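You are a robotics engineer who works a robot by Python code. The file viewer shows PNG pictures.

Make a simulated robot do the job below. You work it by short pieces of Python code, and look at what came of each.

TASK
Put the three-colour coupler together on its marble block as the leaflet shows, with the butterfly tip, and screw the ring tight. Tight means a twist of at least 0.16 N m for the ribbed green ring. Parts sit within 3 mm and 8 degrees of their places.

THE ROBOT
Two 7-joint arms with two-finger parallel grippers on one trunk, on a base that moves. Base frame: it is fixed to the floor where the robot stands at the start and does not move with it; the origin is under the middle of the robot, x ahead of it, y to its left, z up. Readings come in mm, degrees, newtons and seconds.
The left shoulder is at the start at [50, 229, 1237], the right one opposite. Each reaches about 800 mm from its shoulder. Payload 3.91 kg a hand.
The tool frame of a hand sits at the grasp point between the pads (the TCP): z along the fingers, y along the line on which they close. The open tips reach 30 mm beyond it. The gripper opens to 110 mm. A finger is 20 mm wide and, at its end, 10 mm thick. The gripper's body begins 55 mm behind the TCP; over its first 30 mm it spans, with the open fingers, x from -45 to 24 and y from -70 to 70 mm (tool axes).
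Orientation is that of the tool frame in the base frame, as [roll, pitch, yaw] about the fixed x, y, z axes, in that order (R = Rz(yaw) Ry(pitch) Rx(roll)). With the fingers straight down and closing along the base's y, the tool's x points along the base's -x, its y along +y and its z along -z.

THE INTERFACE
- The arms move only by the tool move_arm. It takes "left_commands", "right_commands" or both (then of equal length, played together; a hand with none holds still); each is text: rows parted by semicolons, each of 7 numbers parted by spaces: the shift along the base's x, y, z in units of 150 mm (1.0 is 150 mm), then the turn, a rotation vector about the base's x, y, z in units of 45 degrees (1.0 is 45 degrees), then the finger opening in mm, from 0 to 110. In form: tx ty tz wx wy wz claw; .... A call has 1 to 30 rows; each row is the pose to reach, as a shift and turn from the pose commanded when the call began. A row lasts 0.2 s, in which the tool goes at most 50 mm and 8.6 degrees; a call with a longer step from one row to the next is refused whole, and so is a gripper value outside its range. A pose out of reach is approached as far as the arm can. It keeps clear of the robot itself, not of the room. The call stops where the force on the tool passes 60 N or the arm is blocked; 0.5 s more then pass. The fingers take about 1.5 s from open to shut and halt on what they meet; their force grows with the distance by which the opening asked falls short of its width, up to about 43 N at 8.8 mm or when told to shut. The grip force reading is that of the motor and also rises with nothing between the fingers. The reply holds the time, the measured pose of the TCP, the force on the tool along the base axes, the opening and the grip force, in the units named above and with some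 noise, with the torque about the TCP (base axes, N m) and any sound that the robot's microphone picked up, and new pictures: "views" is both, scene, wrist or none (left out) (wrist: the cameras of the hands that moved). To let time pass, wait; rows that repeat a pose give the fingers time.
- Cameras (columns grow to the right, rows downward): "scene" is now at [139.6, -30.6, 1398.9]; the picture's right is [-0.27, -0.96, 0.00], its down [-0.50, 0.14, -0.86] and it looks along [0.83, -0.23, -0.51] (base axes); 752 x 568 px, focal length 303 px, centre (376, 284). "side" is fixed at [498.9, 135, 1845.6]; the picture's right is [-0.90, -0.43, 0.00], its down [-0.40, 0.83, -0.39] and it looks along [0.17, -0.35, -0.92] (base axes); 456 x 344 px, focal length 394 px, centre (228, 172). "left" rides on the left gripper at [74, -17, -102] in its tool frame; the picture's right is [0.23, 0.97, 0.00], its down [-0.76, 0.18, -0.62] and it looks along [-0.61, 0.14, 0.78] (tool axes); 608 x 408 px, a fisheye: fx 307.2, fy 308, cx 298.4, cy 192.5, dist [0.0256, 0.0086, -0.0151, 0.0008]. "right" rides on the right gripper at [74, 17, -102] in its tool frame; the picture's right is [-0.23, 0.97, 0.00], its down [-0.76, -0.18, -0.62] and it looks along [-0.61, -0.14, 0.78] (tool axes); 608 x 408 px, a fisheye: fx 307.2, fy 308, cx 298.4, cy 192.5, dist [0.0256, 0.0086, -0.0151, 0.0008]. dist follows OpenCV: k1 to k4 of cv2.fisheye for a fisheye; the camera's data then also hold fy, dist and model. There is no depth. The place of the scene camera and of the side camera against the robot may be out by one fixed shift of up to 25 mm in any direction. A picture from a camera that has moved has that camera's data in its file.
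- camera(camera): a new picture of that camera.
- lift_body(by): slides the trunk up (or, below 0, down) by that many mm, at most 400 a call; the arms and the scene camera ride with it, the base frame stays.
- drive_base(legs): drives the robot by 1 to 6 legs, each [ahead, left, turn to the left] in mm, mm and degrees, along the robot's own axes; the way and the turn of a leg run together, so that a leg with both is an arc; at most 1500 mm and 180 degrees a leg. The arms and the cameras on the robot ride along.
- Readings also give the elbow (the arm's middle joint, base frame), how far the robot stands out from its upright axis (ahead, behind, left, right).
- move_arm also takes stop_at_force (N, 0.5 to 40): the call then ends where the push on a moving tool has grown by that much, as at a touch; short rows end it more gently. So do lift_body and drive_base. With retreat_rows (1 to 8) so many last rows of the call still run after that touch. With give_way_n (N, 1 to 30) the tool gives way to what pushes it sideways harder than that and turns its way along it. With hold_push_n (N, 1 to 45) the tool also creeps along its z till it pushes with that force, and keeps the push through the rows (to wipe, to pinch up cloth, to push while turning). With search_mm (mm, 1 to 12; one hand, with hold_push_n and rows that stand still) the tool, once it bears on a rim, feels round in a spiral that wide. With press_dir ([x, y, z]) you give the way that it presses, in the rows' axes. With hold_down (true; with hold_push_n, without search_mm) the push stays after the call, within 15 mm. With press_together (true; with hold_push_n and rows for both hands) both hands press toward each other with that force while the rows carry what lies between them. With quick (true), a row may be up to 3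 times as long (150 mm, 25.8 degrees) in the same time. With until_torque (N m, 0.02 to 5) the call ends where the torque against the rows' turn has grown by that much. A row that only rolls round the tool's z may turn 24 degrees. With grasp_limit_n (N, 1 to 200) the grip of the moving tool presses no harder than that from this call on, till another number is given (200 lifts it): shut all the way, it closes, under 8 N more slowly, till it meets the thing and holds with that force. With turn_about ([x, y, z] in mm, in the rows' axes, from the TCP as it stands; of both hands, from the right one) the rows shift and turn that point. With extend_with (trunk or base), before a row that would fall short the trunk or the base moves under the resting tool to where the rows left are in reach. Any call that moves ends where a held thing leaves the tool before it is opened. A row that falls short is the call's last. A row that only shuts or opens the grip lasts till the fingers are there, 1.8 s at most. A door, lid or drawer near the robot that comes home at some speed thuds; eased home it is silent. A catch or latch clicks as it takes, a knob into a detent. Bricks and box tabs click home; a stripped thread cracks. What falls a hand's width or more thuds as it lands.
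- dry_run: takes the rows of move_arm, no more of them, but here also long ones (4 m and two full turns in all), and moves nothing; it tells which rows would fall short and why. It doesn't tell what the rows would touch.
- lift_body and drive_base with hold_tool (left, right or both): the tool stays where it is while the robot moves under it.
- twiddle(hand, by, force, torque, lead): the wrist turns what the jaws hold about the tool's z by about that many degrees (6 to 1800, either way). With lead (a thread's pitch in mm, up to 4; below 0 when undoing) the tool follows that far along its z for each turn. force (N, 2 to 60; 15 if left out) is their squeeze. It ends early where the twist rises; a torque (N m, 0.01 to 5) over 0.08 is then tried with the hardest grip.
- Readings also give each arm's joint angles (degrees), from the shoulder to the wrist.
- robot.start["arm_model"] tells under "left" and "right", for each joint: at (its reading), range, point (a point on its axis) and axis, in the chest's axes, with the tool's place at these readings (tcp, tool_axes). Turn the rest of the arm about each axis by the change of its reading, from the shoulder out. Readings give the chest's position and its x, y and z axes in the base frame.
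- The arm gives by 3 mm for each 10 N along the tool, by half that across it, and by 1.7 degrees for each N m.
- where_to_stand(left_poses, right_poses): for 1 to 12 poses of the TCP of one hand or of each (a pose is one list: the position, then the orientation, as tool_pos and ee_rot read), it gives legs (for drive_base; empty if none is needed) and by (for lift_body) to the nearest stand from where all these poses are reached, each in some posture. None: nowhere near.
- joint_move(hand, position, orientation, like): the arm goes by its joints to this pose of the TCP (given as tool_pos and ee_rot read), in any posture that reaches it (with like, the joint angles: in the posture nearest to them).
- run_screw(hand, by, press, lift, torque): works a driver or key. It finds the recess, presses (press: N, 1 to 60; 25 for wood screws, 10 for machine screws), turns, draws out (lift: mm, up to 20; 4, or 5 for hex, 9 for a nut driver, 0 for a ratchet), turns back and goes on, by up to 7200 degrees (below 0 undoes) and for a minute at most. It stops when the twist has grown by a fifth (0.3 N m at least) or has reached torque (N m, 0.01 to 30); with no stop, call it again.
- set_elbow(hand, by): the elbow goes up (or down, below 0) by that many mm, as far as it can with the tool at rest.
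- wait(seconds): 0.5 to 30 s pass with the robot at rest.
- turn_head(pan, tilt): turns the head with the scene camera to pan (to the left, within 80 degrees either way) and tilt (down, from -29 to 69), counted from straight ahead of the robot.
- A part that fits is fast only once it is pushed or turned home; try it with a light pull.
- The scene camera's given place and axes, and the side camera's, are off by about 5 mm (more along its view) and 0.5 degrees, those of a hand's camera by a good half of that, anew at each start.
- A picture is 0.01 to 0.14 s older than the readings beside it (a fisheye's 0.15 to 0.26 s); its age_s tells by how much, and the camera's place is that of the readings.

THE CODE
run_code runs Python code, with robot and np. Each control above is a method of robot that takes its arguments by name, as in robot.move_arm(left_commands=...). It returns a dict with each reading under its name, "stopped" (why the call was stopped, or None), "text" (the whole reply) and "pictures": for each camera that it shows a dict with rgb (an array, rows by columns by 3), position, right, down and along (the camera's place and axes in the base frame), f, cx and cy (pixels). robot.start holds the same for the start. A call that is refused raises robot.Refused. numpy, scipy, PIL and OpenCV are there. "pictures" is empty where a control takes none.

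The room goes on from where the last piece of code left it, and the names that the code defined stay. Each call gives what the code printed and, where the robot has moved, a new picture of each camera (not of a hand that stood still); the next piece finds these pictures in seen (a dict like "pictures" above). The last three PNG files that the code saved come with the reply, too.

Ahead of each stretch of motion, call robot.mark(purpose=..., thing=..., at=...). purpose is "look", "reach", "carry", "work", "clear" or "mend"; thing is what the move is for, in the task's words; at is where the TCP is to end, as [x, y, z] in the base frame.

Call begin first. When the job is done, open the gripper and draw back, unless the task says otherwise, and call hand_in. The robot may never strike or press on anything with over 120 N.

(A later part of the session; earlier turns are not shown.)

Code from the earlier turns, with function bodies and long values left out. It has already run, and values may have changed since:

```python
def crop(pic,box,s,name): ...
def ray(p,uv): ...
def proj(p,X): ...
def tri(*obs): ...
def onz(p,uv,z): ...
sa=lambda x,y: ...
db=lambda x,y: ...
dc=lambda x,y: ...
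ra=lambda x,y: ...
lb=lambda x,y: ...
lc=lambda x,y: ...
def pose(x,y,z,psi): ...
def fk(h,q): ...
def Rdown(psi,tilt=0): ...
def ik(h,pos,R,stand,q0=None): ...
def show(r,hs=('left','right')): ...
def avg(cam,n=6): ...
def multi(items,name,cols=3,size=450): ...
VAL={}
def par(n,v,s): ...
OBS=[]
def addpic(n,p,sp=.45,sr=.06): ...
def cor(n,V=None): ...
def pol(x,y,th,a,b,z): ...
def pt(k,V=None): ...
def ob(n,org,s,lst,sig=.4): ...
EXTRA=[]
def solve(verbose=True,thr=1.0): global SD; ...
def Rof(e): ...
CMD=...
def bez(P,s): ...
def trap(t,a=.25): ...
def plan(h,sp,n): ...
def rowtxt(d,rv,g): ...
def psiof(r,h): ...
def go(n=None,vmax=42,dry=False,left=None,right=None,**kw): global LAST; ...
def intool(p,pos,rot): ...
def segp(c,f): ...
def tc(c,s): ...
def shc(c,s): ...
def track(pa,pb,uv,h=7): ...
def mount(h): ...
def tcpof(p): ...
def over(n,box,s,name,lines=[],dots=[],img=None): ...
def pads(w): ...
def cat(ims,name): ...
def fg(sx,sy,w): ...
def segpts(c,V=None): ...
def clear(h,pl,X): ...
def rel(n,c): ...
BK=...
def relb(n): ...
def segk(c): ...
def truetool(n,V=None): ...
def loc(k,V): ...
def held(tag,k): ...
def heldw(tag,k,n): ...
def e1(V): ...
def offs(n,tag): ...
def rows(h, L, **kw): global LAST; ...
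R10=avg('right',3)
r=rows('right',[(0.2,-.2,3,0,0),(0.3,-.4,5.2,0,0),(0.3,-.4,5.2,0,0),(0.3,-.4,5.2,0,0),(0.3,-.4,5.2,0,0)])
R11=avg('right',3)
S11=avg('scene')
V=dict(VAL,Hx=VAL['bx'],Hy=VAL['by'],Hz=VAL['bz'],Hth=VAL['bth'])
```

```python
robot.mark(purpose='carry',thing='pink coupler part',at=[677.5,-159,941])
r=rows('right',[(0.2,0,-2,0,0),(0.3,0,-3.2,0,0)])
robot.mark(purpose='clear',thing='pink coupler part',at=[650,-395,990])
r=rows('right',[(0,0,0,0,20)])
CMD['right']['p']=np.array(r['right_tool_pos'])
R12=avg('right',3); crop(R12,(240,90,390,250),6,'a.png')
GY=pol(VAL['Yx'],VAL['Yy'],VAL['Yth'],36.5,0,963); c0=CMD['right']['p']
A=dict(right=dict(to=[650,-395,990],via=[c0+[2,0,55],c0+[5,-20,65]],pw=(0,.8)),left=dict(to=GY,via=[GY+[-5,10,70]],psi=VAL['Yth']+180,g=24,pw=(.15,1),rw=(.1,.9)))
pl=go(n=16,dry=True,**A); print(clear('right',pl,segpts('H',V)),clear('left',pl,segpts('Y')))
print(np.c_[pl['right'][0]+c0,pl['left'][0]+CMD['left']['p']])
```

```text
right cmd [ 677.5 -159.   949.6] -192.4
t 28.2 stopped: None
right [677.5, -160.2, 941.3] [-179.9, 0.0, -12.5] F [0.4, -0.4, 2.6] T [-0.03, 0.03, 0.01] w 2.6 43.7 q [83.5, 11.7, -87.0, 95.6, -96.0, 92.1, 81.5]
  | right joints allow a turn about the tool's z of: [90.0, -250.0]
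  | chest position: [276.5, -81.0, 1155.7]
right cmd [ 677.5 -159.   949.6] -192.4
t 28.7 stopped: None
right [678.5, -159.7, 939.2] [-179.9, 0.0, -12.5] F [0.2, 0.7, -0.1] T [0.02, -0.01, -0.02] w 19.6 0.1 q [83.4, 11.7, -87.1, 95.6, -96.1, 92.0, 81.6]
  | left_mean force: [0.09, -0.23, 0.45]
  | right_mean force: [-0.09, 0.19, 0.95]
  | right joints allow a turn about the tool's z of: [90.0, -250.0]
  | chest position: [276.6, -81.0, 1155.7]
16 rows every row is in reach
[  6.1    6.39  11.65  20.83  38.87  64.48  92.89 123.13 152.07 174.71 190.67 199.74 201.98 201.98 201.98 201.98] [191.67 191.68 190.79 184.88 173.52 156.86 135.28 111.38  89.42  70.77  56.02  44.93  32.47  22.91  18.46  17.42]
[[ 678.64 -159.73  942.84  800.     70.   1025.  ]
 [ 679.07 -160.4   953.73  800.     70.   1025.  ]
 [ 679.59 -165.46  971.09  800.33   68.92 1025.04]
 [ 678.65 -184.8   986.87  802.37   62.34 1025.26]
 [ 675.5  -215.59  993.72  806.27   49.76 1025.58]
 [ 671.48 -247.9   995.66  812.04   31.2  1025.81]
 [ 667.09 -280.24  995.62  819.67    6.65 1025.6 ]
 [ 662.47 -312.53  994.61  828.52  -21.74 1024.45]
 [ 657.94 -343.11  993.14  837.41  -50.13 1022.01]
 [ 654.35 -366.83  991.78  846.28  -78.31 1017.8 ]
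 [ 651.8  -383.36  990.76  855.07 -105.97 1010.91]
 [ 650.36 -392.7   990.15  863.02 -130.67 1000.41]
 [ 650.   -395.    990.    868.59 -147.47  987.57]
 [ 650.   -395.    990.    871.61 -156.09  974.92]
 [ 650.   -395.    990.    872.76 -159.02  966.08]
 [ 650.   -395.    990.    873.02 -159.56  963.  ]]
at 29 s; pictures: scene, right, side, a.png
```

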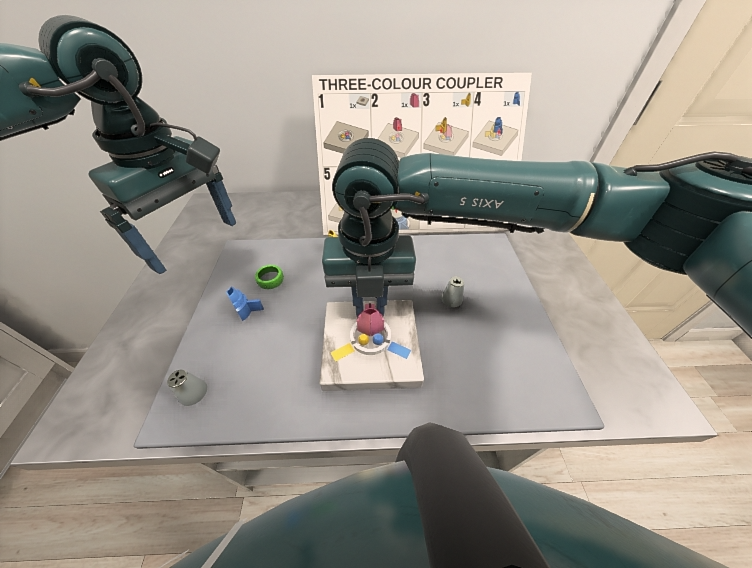

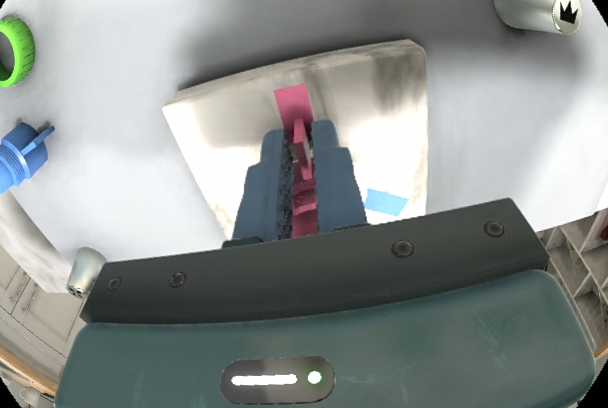

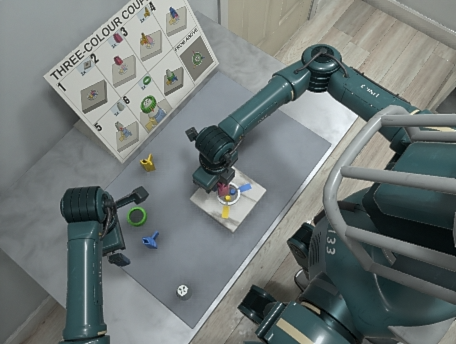

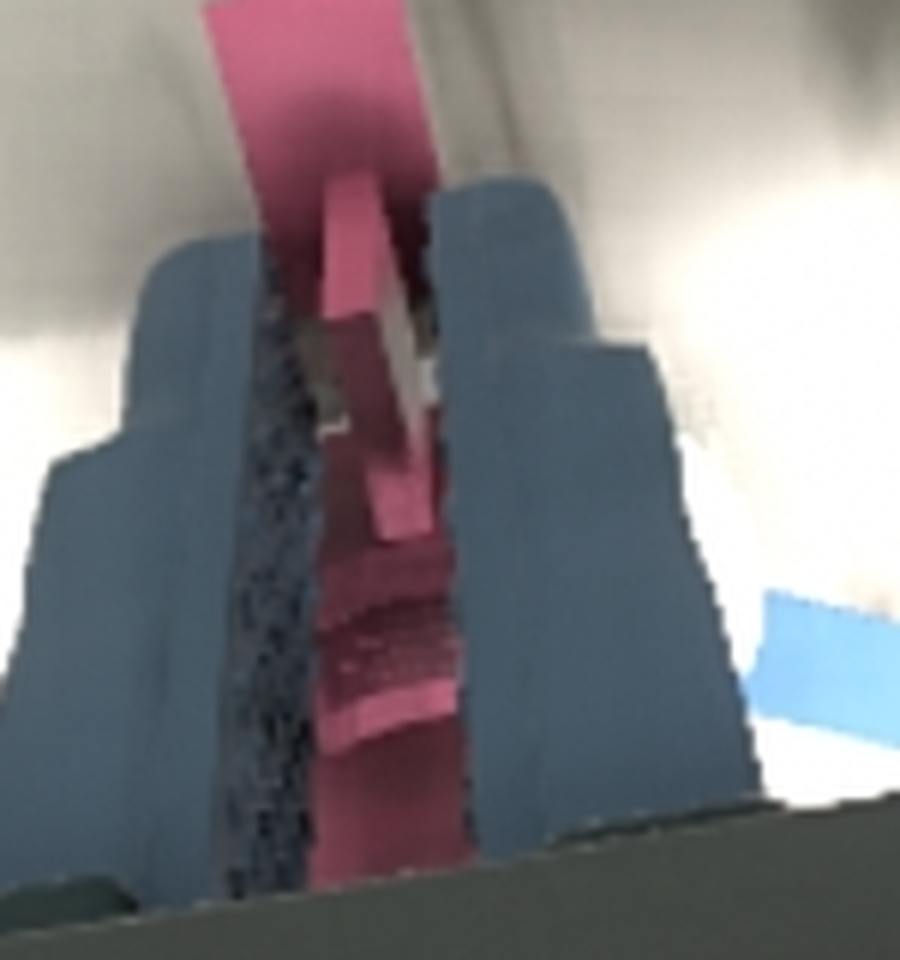

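```python
robot.mark(purpose='reach',thing='yellow coupler part',at=[float(GY[0]),float(GY[1]),915.5])
A['left']['pw']=(.15,.96)
r=go(n=16,**A)
L13=avg('left'); R13=avg('right'); S13=avg('scene')
addpic('L13',L13,1,.08); addpic('R13',R13,.8,.08); addpic('S13',S13)
over('L13',(220,70,380,220),7,'a.png',dots=[pt(k) for k in segk('Y')])
over('R13',(0,150,170,300),7,'b.png',dots=[pt(k,V) for k in segk('H')+BK])
print(tcpof(L13)[0])
```

```text
left cmd [ 873.02 -159.56  963.  ] 102.81 err [-1.42 -1.44  0.1 ] -0.31
right cmd [ 650. -395.  990.] -192.4 err [-1.9  0.3  2.1] -0.1
t 32.4 stopped: None
left [871.6, -161.0, 963.1] [-179.9, 0.1, -77.5] F [-0.4, -0.4, 0.2] T [0.0, 0.01, -0.03] w 23.9 0.0 q [90.1, 8.7, -90.9, 50.4, -89.5, 89.5, -21.4]
right [648.1, -394.7, 992.1] [-179.9, 0.0, -12.5] F [0.2, 0.6, -0.4] T [-0.04, 0.01, 0.0] w 19.6 0.1 q [85.6, 49.9, -79.8, 108.2, -90.4, 97.2, 55.9]
  | left joints allow a turn about the tool's z of: [150.0, -190.0]
  | right joints allow a turn about the tool's z of: [110.0, -220.0]
  | chest position: [276.6, -81.0, 1155.7]
[ 871.15 -160.91  963.37]
at 32 s; pictures: scene, right, left, side, a.png, b.png
```

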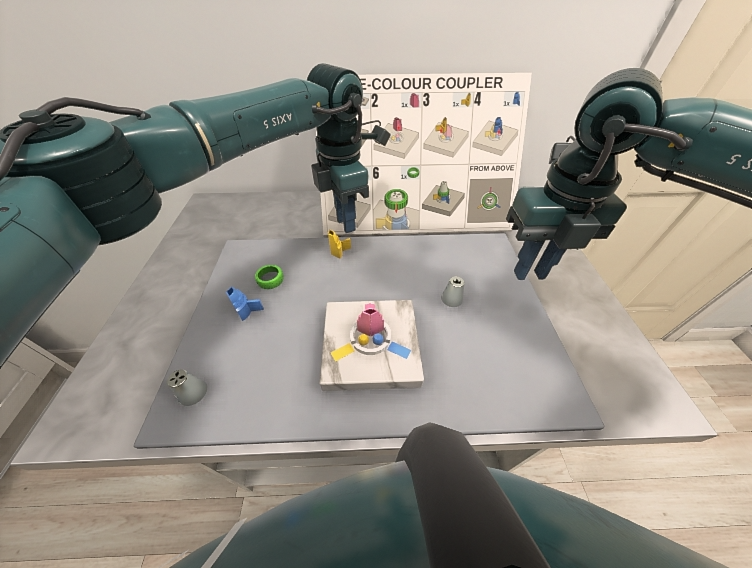

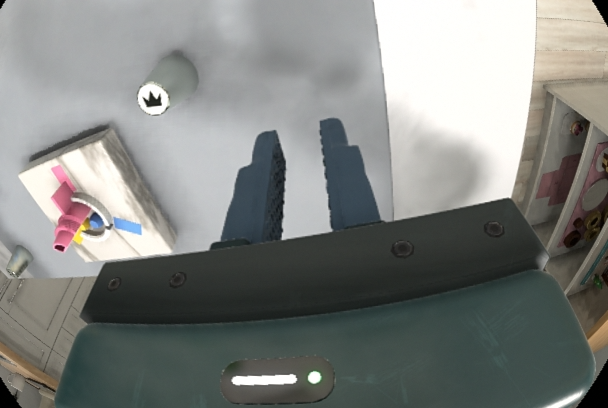

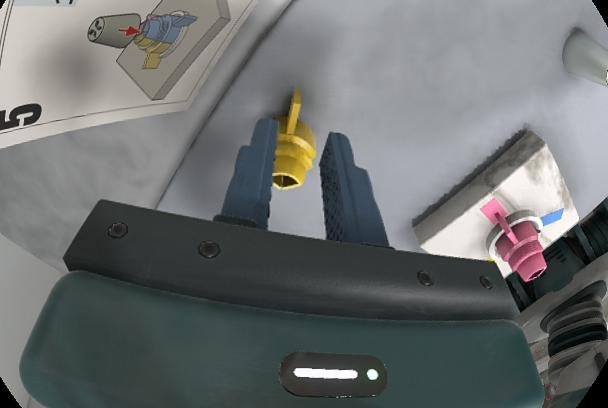

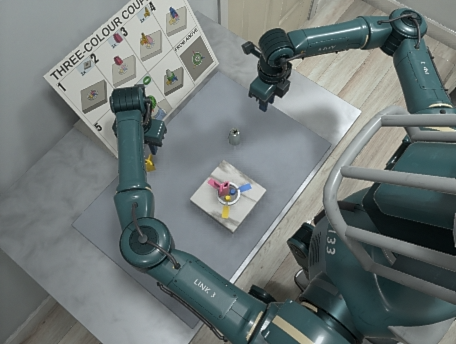

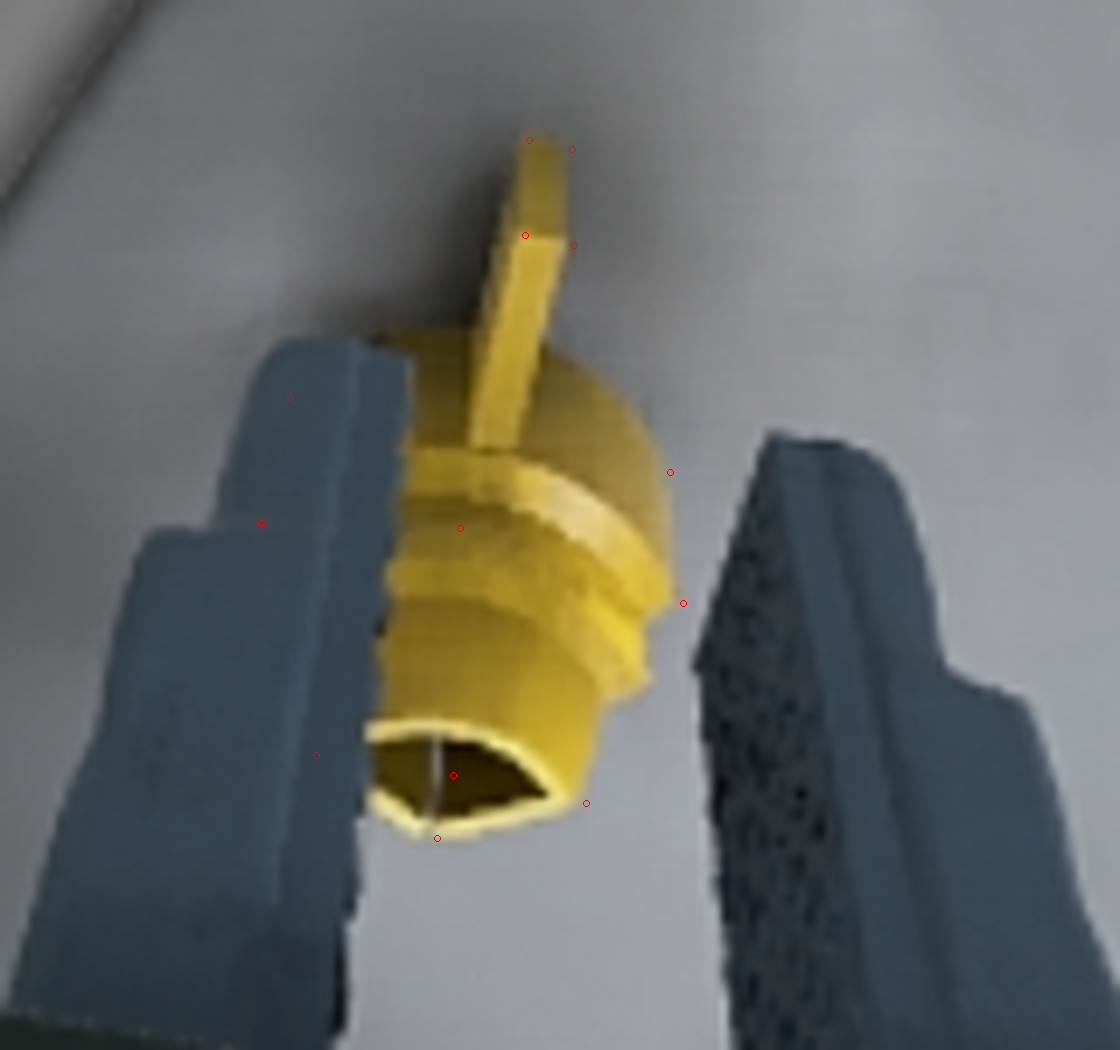

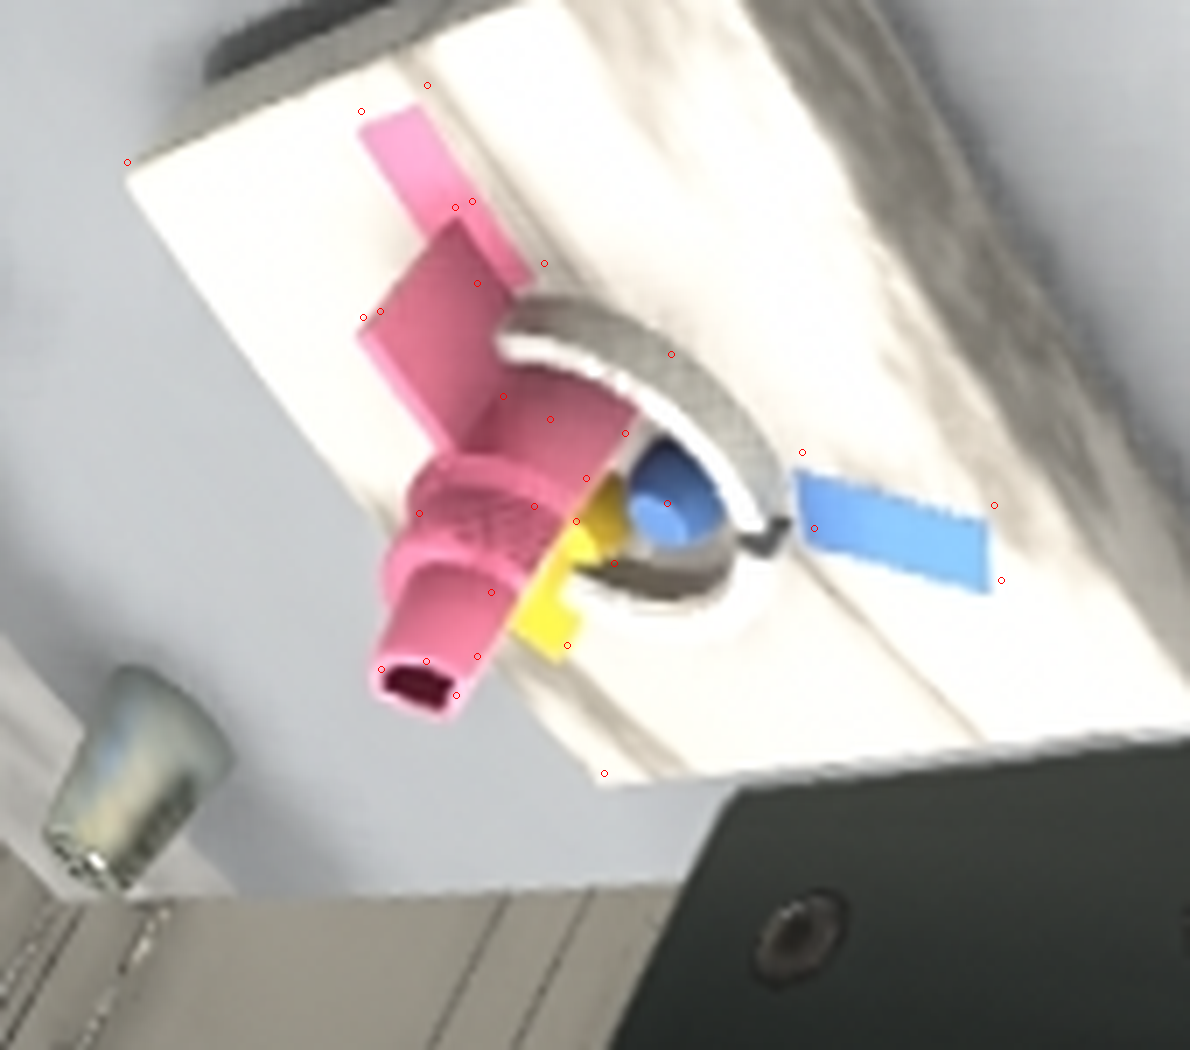

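```python
ob('L13',(220,70),7,[(('ft','Y',1),519,230),(('ft','Y',-1),566,240),(('fb','Y',1),521,132),(('fb','Y',-1),564,141),(('apext','Y'),425,842),(tc('Y',-1),577,803),(shc('Y',-1),673,603)])
ob('LT',(220,70),7,[(fg(1,-1,24),414,358),(fg(1,1,24),768,430),(fg(-1,1,24),697,680)])
for n,v,s in [('Ux',VAL['bx'],3),('Uy',VAL['by'],3),('Uz',VAL['bz'],3),('Uth',-12.3,5)]: par(n,v,s)
ob('R13',(0,150),7,[(('t2','P',1),356,129),(('t2','P',-1),421,103),(('t1','P',-1),537,280),(('t1','B',1),793,467),(('t1','B',-1),805,543),(('t2','B',1),986,522),(('t2','B',-1),992,596),(('t2','Y',1),560,663),(('peg','B'),658,517),(('cor',1,1),121,180),(('cor',-1,1),600,786),(('ft','U',1),355,333),(('fb','U',-1),461,215),(('hole','U'),417,685),(('apext','U'),452,718)])
addpic('R13',R13,1.2,.1)
solve(); print(rel('L13','Y'))
crop(L13,(70,0,240,110),8,'a.png')
over('L13',(400,120,600,300),6,'b.png',dots=[pt(k) for k in segk('U')+BK])
```

```text
rms 0.895505606612405
  big R1 ('t1', 'Y', 1) [-1.02  0.58]
  big R1 ('corb', 1, -1) [-0.72 -1.44]
  big R0 ('cor', -1, -1) [1.23 1.46]
  big R0 ('cor', -1, 1) [0.14 1.22]
  big R0 ('t2', 'B', -1) [-0.55 -1.45]
  big L2 <function segp.<locals>.<lambda> at 0x7f6cabb771a0> [0.11 1.03]
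  big RT <function held.<locals>.<lambda> at 0x7f6cab7c0cc0> [0.18 1.1 ]
  big R8 ('t2', 'P', -1) [ 1.53 -0.74]
  big R8 ('cor', 1, 1) [-1.25  0.21]
  big LT <function fg.<locals>.<lambda> at 0x7f6cabb745e0> [ 0.02 -2.34]
left_t0=-0.31(0.32), left_r0=0.14(0.15), left_t1=1.83(0.51), left_r1=-0.19(0.11), left_t2=-1.20(0.53), left_r2=0.14(0.07), right_t0=-1.11(0.21), right_r0=0.08(0.08), right_t1=1.94(0.37), right_r1=-0.21(0.07), right_t2=0.56(0.51), right_r2=-0.23(0.06), scene_t0=2.08(3.94), scene_r0=0.46(0.14), scene_t1=-1.64(3.71), scene_r1=-0.09(0.12), scene_t2=-1.85(3.32), scene_r2=0.17(0.09), side_t0=0.05(4.23), side_r0=0.12(0.24), side_t1=4.35(4.07), side_r1=0.28(0.27), side_t2=3.65(3.48), side_r2=-0.05(0.14), sh0=5.05(3.80), sh1=16.60(3.97), sh2=-6.07(3.48), bx=642.36(0.34), by=-150.83(0.35), bz=897.69(0.67), bth=-12.30(0.07), bh=69.27(0.13), t1=31.27(0.10), t2=62.03(0.12), tw=7.94(0.04), pr=12.16(0.11), ph=9.84(0.21), mz=873.50(0.69), R=23.02(0.10), rf=43.72(0.17), ft=2.08(0.05), hf=24.22(0.26), h0=0.11(0.29), H=52.27(0.26), rh=7.29(0.26), ra=0.57(0.15), Px=719.74(0.66), Py=-440.12(0.68), Pth=28.35(0.70), Yx=865.21(0.59), Yy=-123.89(0.50), Yth=-77.43(0.29), Bx=762.17(0.49), By=51.84(0.57), Bth=-95.87(0.27), Qx=775.27(0.62), Qy=-438.15(0.59), Qth=12.44(0.23), Rt=13.36(0.10), Hs=25.49(0.25), fw=9.89(0.06), fz=30.14(0.47), fo=0.87(0.09), gPx=-36.30(0.28), gPy=0.05(0.11), gPz=42.70(0.64), Ux=642.86(0.53), Uy=-153.95(1.66), Uz=899.77(1.18), Uth=-11.90(1.05)
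(array([ 870.19, -160.4 ,  962.57]), array([-36.47,  -3.02,  89.18]), array([-179.97,    0.16,  -77.46]))
at 32 s; pictures: a.png, b.png
```

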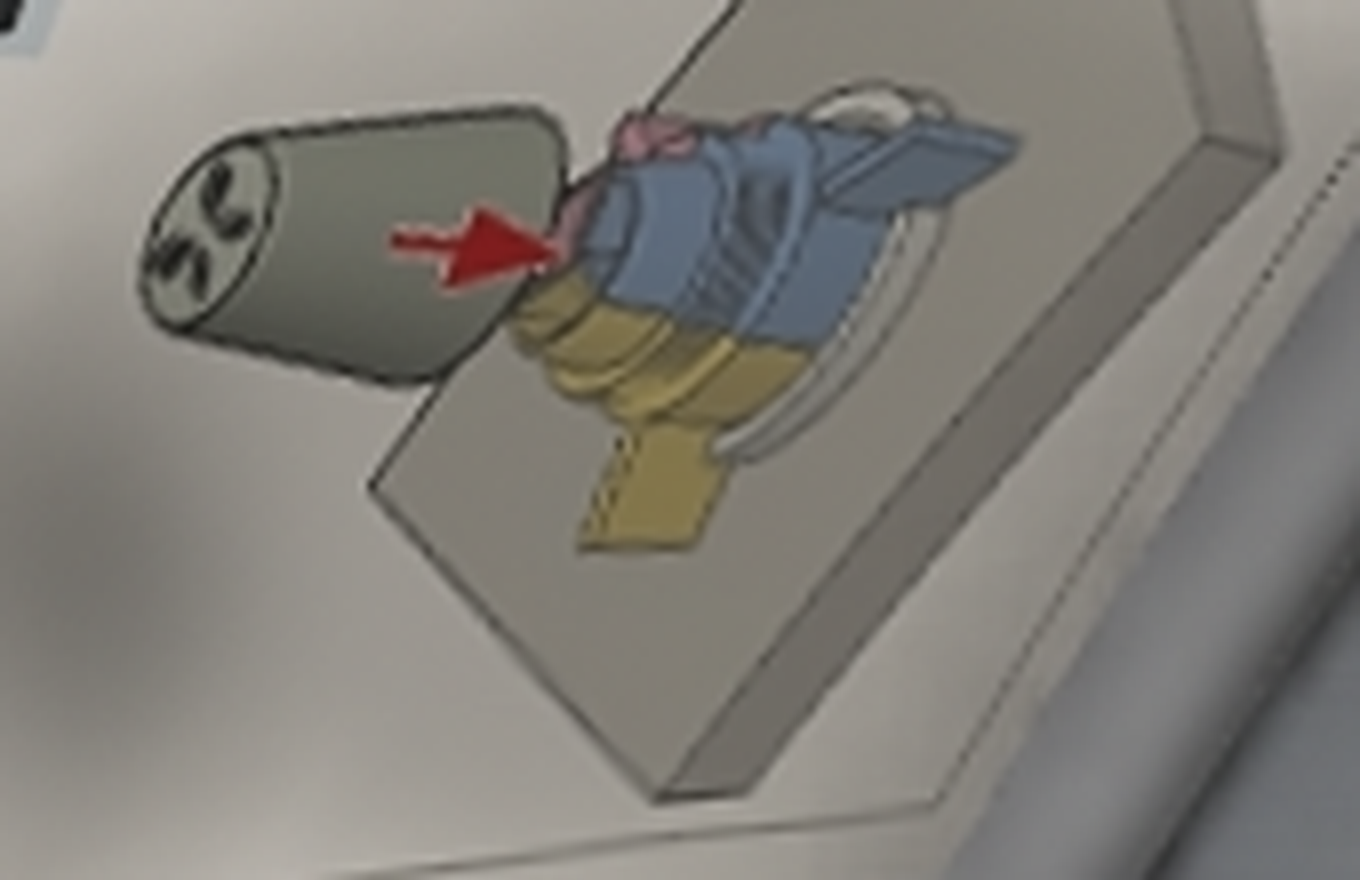

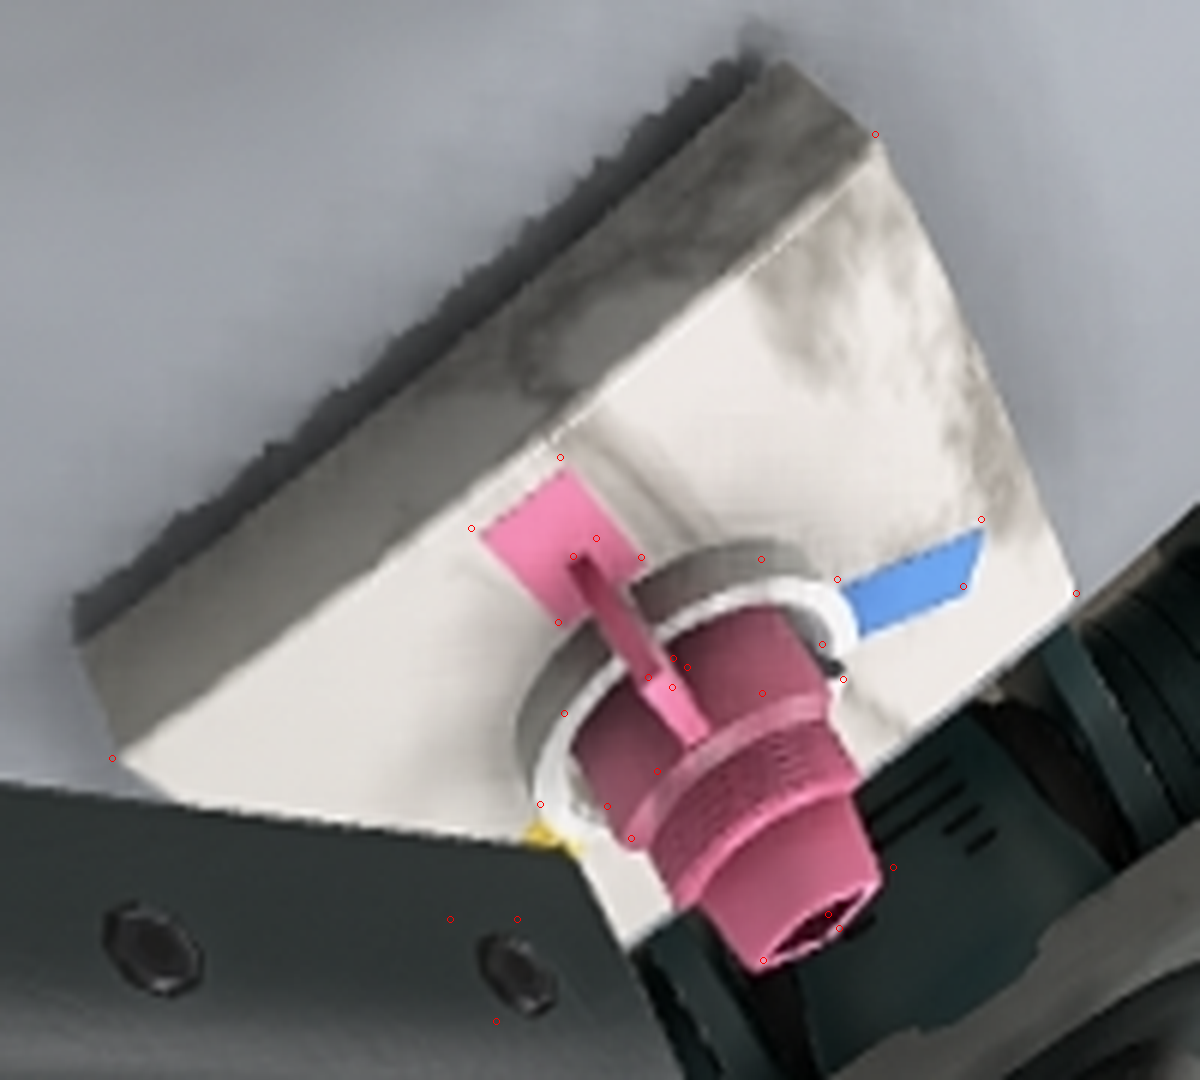

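```python
OBS[:]=[o for o in OBS if not(o[0]=='LT' and abs(o[2][1]-(70+680/7))<1e-6) and not(o[0]=='R8' and o[1]==('t2','P',-1))]
ob('L13',(400,120),6,[(('t2','P',1),478,537),(('t2','P',-1),565,466),(('t1','P',-1),646,568),(('t1','P',1),562,629),(('t2','B',1),985,527),(('t2','B',-1),968,592),(('ft','U',1),641,690),(('ft','U',-1),667,672),(('fb','U',1),566,568),(('fb','U',-1),588,550),(tc('U',1),757,973),(tc('U',-1),886,876)])
ob('L13',(400,120),6,[(('cor',1,1),120,767),(('cor',1,-1),878,138),(('cor',-1,-1),1082,600),(('corb',1,1),76,645),(('corb',1,-1),782,57)],.6)
solve(False); print([round(VAL['U'+a]-VAL['b'+a],2) for a in ('x','y','z','th')],rel('L13','Y'))
def togrip(n,c,tgt):
    t,Rm=truetool(n); return np.array([VAL[c+'x'],VAL[c+'y'],VAL['mz']])-(t+Rm@np.array(tgt))
d=togrip('L13','Y',[-36.3,0,42.6]); print(d)
c0=CMD['left']['p']
r=go(n=6,left=dict(to=c0+d,via=[c0+d*[1,1,.4]],pw=(0,.93)))
L14=avg('left'); addpic('L14',L14,1,.08)
over('L14',(220,90,370,250),7,'a.png',dots=[pt(k) for k in segk('Y')])
```

```text
[np.float64(0.19), np.float64(-1.45), np.float64(1.15), np.float64(0.8)] (array([ 870.58, -160.76,  961.98]), array([-36.42,  -3.01,  88.44]), array([-179.92,    0.13,  -77.43]))
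[  2.95   0.88 -45.83]
left cmd [ 875.97 -158.69  917.17] 102.81 err [-0.47 -1.61 -1.57] -0.41
t 33.8 stopped: None
left [875.5, -160.3, 915.6] [-179.9, 0.1, -77.6] F [0.4, -0.2, -0.4] T [-0.02, 0.0, -0.04] w 23.9 0.0 q [85.9, 7.6, -92.3, 47.6, -91.2, 85.2, -23.0]
  | left joints allow a turn about the tool's z of: [150.0, -190.0]
  | chest position: [276.6, -81.0, 1155.7]
at 34 s; pictures: scene, left, side, a.png
```

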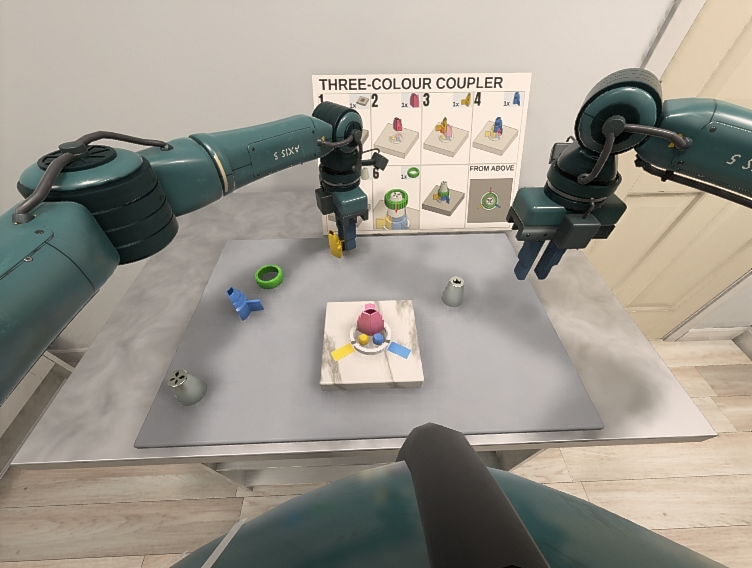

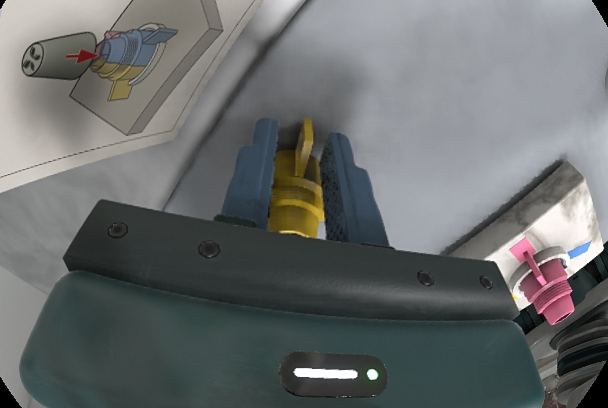

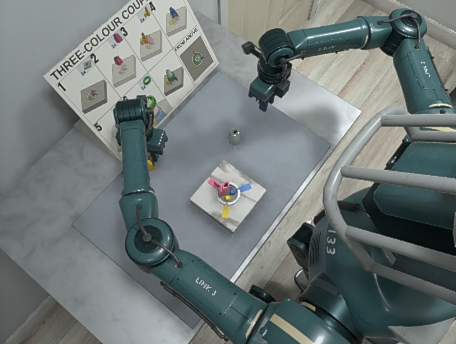

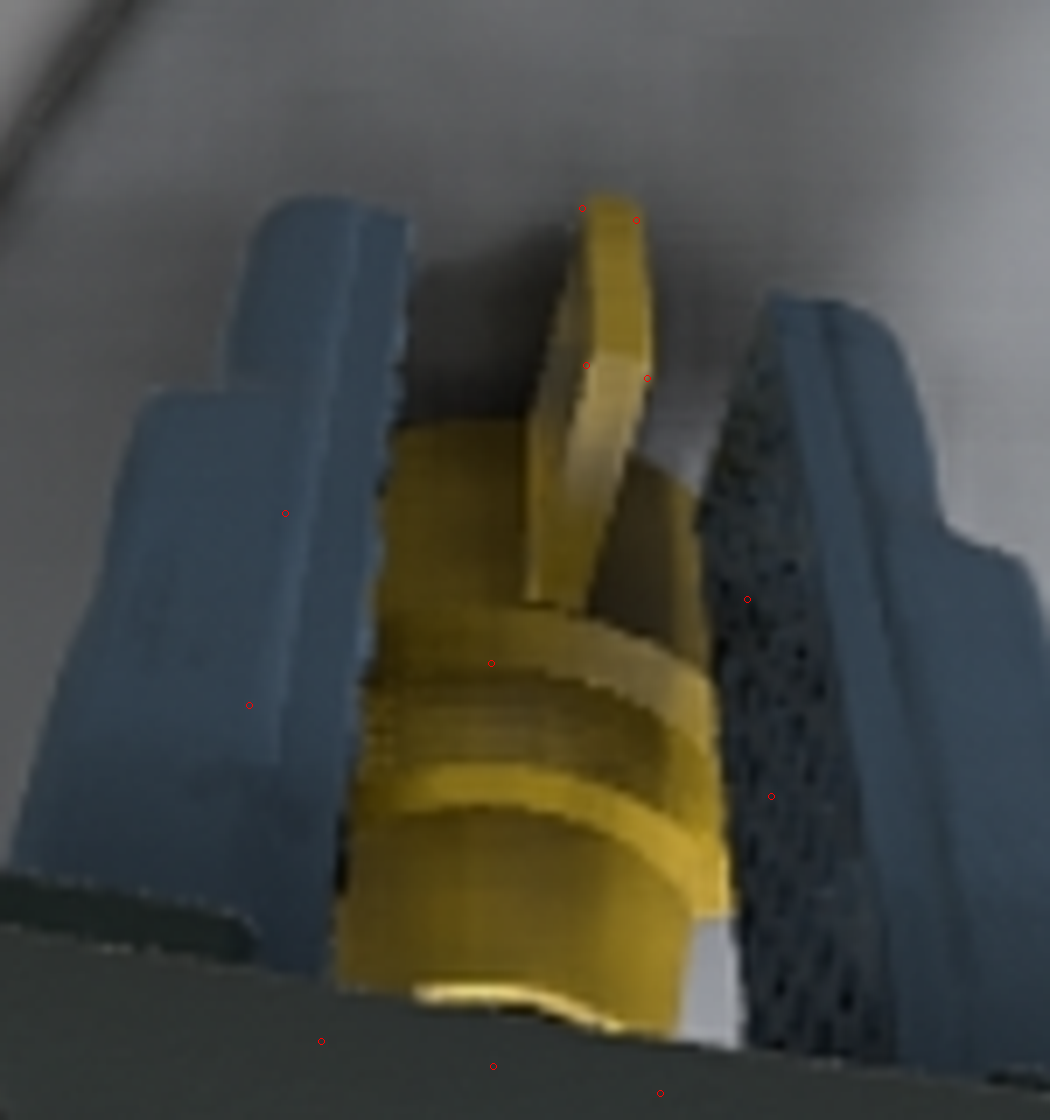

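```python
ob('L14',(220,90),7,[(('ft','Y',1),592,350),(('ft','Y',-1),655,362),(('fb','Y',1),588,192),(('fb','Y',-1),643,203)])
solve(False); print(rel('L14','Y'))
a=rel('L14','Y')[1]; d=truetool('L14')[1]@[0,a[1],0]
r=rows('left',[(d[0],d[1],0,0,24),(d[0],d[1],0,0,0)])
L15=avg('left'); addpic('L15',L15,.8,.08)
over('L15',(220,90,370,250),7,'a.png',dots=[pt(k) for k in segk('Y')])
```

```text
(array([ 875.77, -158.5 ,  916.64]), array([-35.21,   2.52,  43.16]), array([-179.97,    0.18,  -77.59]))
left cmd [ 873.51 -159.23  917.17] 102.81
t 34.7 stopped: None
left [873.9, -160.6, 915.5] [-179.9, 0.1, -77.5] F [-0.8, 1.0, -0.1] T [0.01, 0.02, 0.0] w 2.9 43.2 q [85.8, 7.7, -92.4, 48.2, -91.2, 85.1, -22.5]
  | left joints allow a turn about the tool's z of: [150.0, -190.0]
  | chest position: [276.6, -81.0, 1155.7]
at 35 s; pictures: scene, left, side, a.png
```

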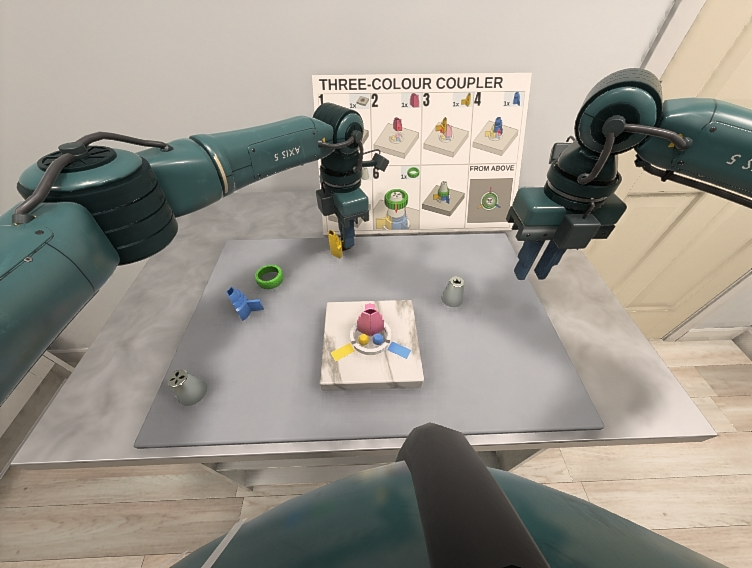

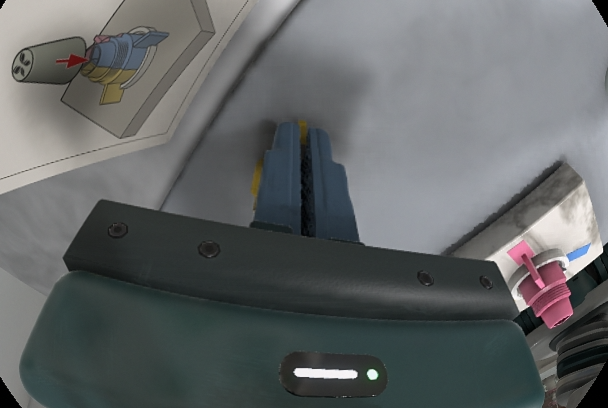

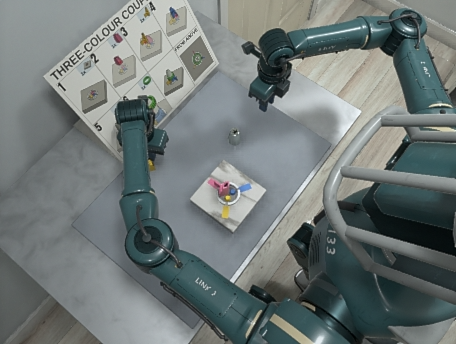

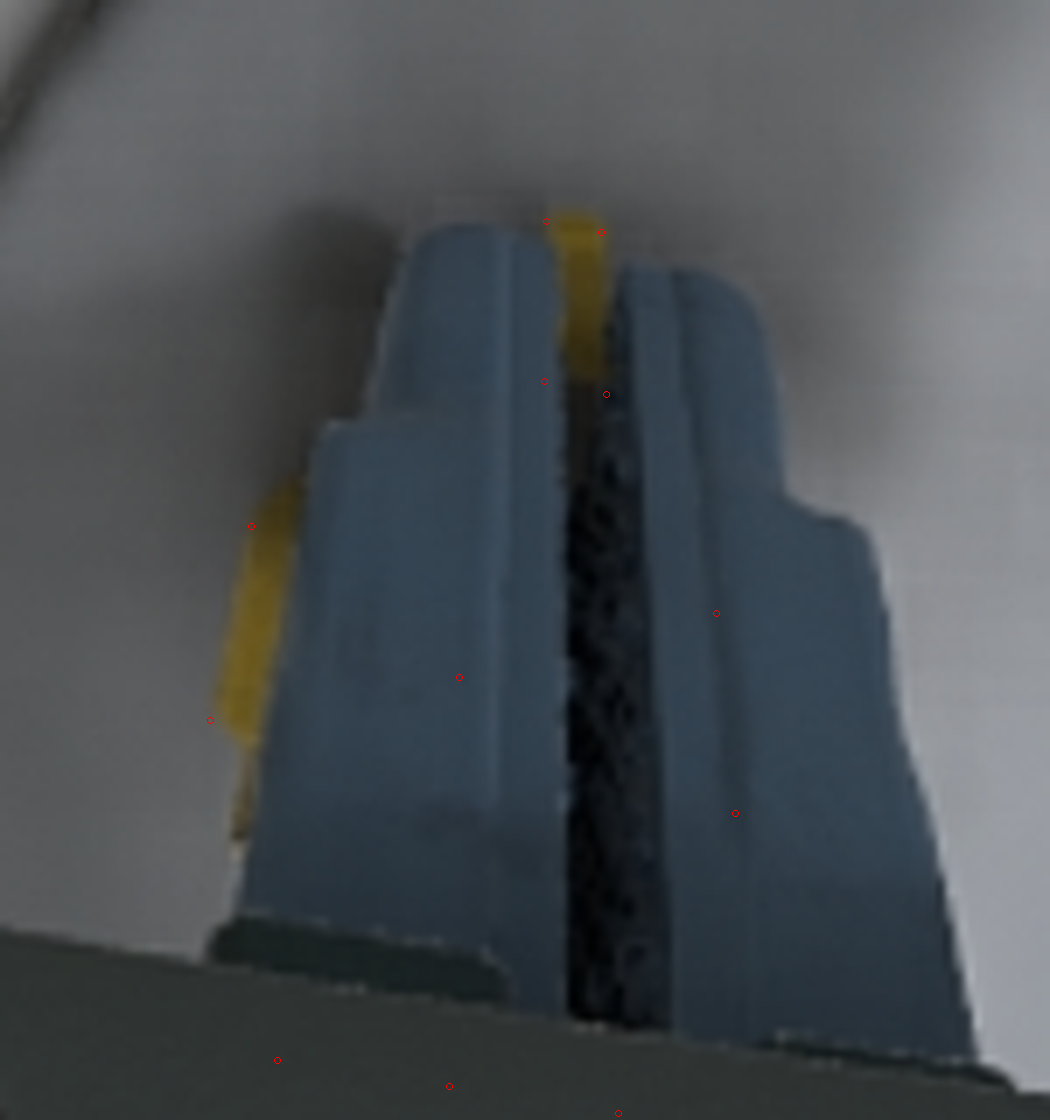

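```python
for n,v,s in [('gYx',-36,3),('gYy',0,.3),('gYz',42.6,3)]: par(n,v,s)
ob('LT',(220,90),7,[(held('gY',('fb','O',1)),551,208),(held('gY',('fb','O',-1)),605,219),(held('gY',('ft','O',-1)),612,385),(held('gY',('sc','O',1)),255,515),(held('gY',shc('O',1)),214,715)])
def e2(V):
    t,Rm=truetool('L15',V); return (t+Rm@[V['gYx'],V['gYy'],V['gYz']]-[V['Yx'],V['Yy'],V['mz']])/[.5,.3,.3]
EXTRA.append(e2); solve(False); print([round(VAL['gY'+a],2) for a in 'xyz'],truetool('L15')[0])
from scipy.spatial import cKDTree
def clear_held(h,pl,Pl,X):
    d,rv,g=pl[h]; T=cKDTree(X)
    return np.array([T.query(Pl@Rdown(CMD[h]['psi']+b[2]).T+CMD[h]['p']+a)[0].min() for a,b in zip(d,rv)])
def heldpts(tag): return segpts('O',dict(VAL,Ox=0,Oy=0,Oz=0,Oth=0))*[1,-1,-1]+[VAL[tag+a] for a in 'xyz']
CMD['left']['p']=CMD['left']['p']+[-.5,-.8,-.7]; CMD['left']['psi']-=.3
th=VAL['bth']+120
Py=pol(VAL['bx'],VAL['by'],th,-VAL['gYx']+4.5,0,VAL['bz']+VAL['gYz']+18)
c0=CMD['left']['p']
A=dict(left=dict(to=Py,via=[[c0[0],c0[1],1010],[720,-80,1020],pol(VAL['bx'],VAL['by'],th,60,0,1000)],psi=th-180,rw=(.06,.88),pw=(0,.96)))
pl=go(dry=True,**A); print(np.c_[pl['left'][0]+c0,pl['left'][1][:,2]+CMD['left']['psi'],clear_held('left',pl,heldpts('gY'),segpts('U')),clear('left',pl,segpts('U'))])
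```

```text
[np.float64(-36.54), np.float64(-0.16), np.float64(41.57)] [ 873.48 -160.64  914.99]
29 rows every row is in reach
[[ 873.   -160.03  917.37  102.51  163.39  173.16]
 [ 872.92 -159.99  920.05  102.41  163.41  173.1 ]
 [ 872.57 -159.8   924.5   100.18  163.96  173.06]
 [ 871.59 -159.3   930.66   95.03  165.29  172.91]
 [ 869.48 -158.25  938.36   87.18  167.11  171.13]
 [ 865.67 -156.39  947.22   78.83  168.08  165.94]
 [ 859.6  -153.51  956.69   70.47  167.25  158.92]
 [ 850.96 -149.57  966.15   62.11  159.83  150.36]
 [ 839.67 -144.65  975.04   53.75  148.42  140.5 ]
 [ 825.85 -138.94  982.98   45.4   135.56  129.73]
 [ 810.74 -133.08  989.37   37.04  122.52  119.3 ]
 [ 795.01 -127.39  994.27   28.68  110.08  109.91]
 [ 778.85 -121.97  997.89   20.32   98.52  100.79]
 [ 762.36 -116.92 1000.37   11.97   87.43   88.73]
 [ 745.61 -112.31 1001.81    3.61   78.28   78.44]
 [ 728.67 -108.22 1002.22   -4.75   71.71   71.26]
 [ 711.6  -104.76 1001.58  -13.11   62.17   58.66]
 [ 694.48 -102.07  999.77  -21.46   52.27   47.91]
 [ 678.15 -100.4   996.76  -29.82   37.21   40.94]
 [ 663.81  -99.88  992.71  -38.18   20.67   32.08]
 [ 651.7  -100.46  987.7   -46.54    9.11   27.39]
 [ 642.11 -102.    981.88  -54.89    6.56   28.71]
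 [ 635.37 -104.26  975.54  -63.09    4.55   30.04]
 [ 631.53 -106.79  969.32  -69.      6.3    27.88]
 [ 629.99 -109.05  964.02  -71.99    7.46   25.27]
 [ 629.73 -110.7   960.19  -72.39    6.     23.8 ]
 [ 629.87 -111.64  957.99  -72.39    5.34   22.66]
 [ 629.94 -111.89  957.41  -72.39    5.32   22.33]
 [ 629.94 -111.89  957.41  -72.39    5.32   22.33]]
at 35 s; pictures: scene, side
```

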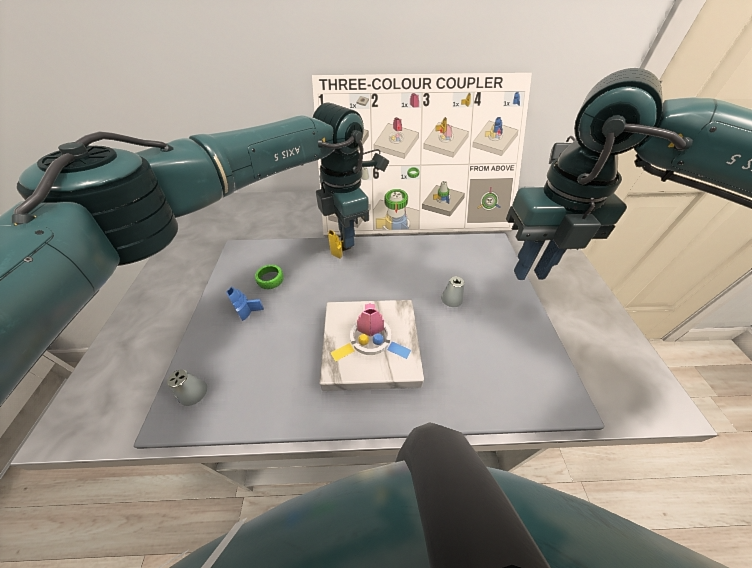

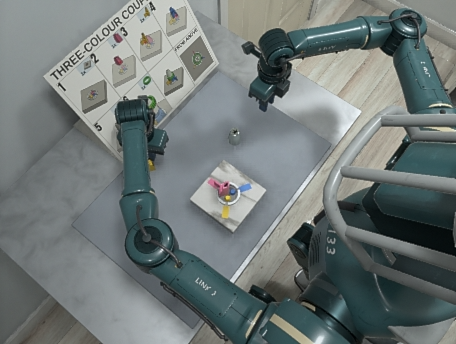

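```python
A=dict(left=dict(to=Py,via=[[c0[0],c0[1],1020],[700,-50,1020],pol(VAL['bx'],VAL['by'],th,72,8,1000)],psi=th-180,rw=(.05,.87),pw=(0,.97)))
pl=go(dry=True,**A); c=clear_held('left',pl,heldpts('gY'),segpts('U')); print(c)
if c.min()>5:
    robot.mark(purpose='carry',thing='yellow coupler part',at=pol(VAL['bx'],VAL['by'],th,36.5,0,940).tolist())
    r=go(**A)
    L16=avg('left'); R16=avg('right'); S16=avg('scene')
    addpic('L16',L16,1,.08); addpic('S16',S16)
    print(tcpof(L16)[0],tcpof(R16)[0],tcpof(R13)[0])
    HK=[heldw('gY',k,'L16') for k in segk('O')]
    over('L16',(170,25,450,245),5,'a.png',dots=[pt(k) for k in BK])
    over('R13',(20,190,120,290),11,'b.png',dots=[pt(k) for k in HK+BK],img=R16)
    over('S8',(320,280,420,370),12,'c.png',dots=[pt(k) for k in HK+BK],img=S16)
```

```text
29 rows every row is in reach
[163.39 163.55 164.47 166.29 168.47 169.63 169.13 160.02 149.03 136.77 124.46 113.02 102.28  92.77  85.5   79.38  69.54  58.37  40.46  25.68  19.5
  13.88  11.53  11.39  10.06   7.28   5.71   5.32   5.32]
left cmd [ 629.94 -111.89  957.41] -72.39 err [ 0.26  0.19 -0.51] 0.39
t 40.7 stopped: None
left [630.2, -111.7, 956.9] [180.0, -0.3, 108.0] F [0.4, 0.1, -0.2] T [-0.01, 0.03, -0.01] w 2.9 42.5 q [89.4, 28.2, -90.8, 118.6, -90.9, 89.4, -147.2]
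  | left joints allow a turn about the tool's z of: [20.0, -320.0]
  | chest position: [275.2, -81.7, 1154.5]
[ 629.08 -113.53  956.32] [ 647.54 -394.23  990.56] [ 647.85 -394.13  991.06]
at 41 s; pictures: scene, left, side, a.png, b.png, c.png
```

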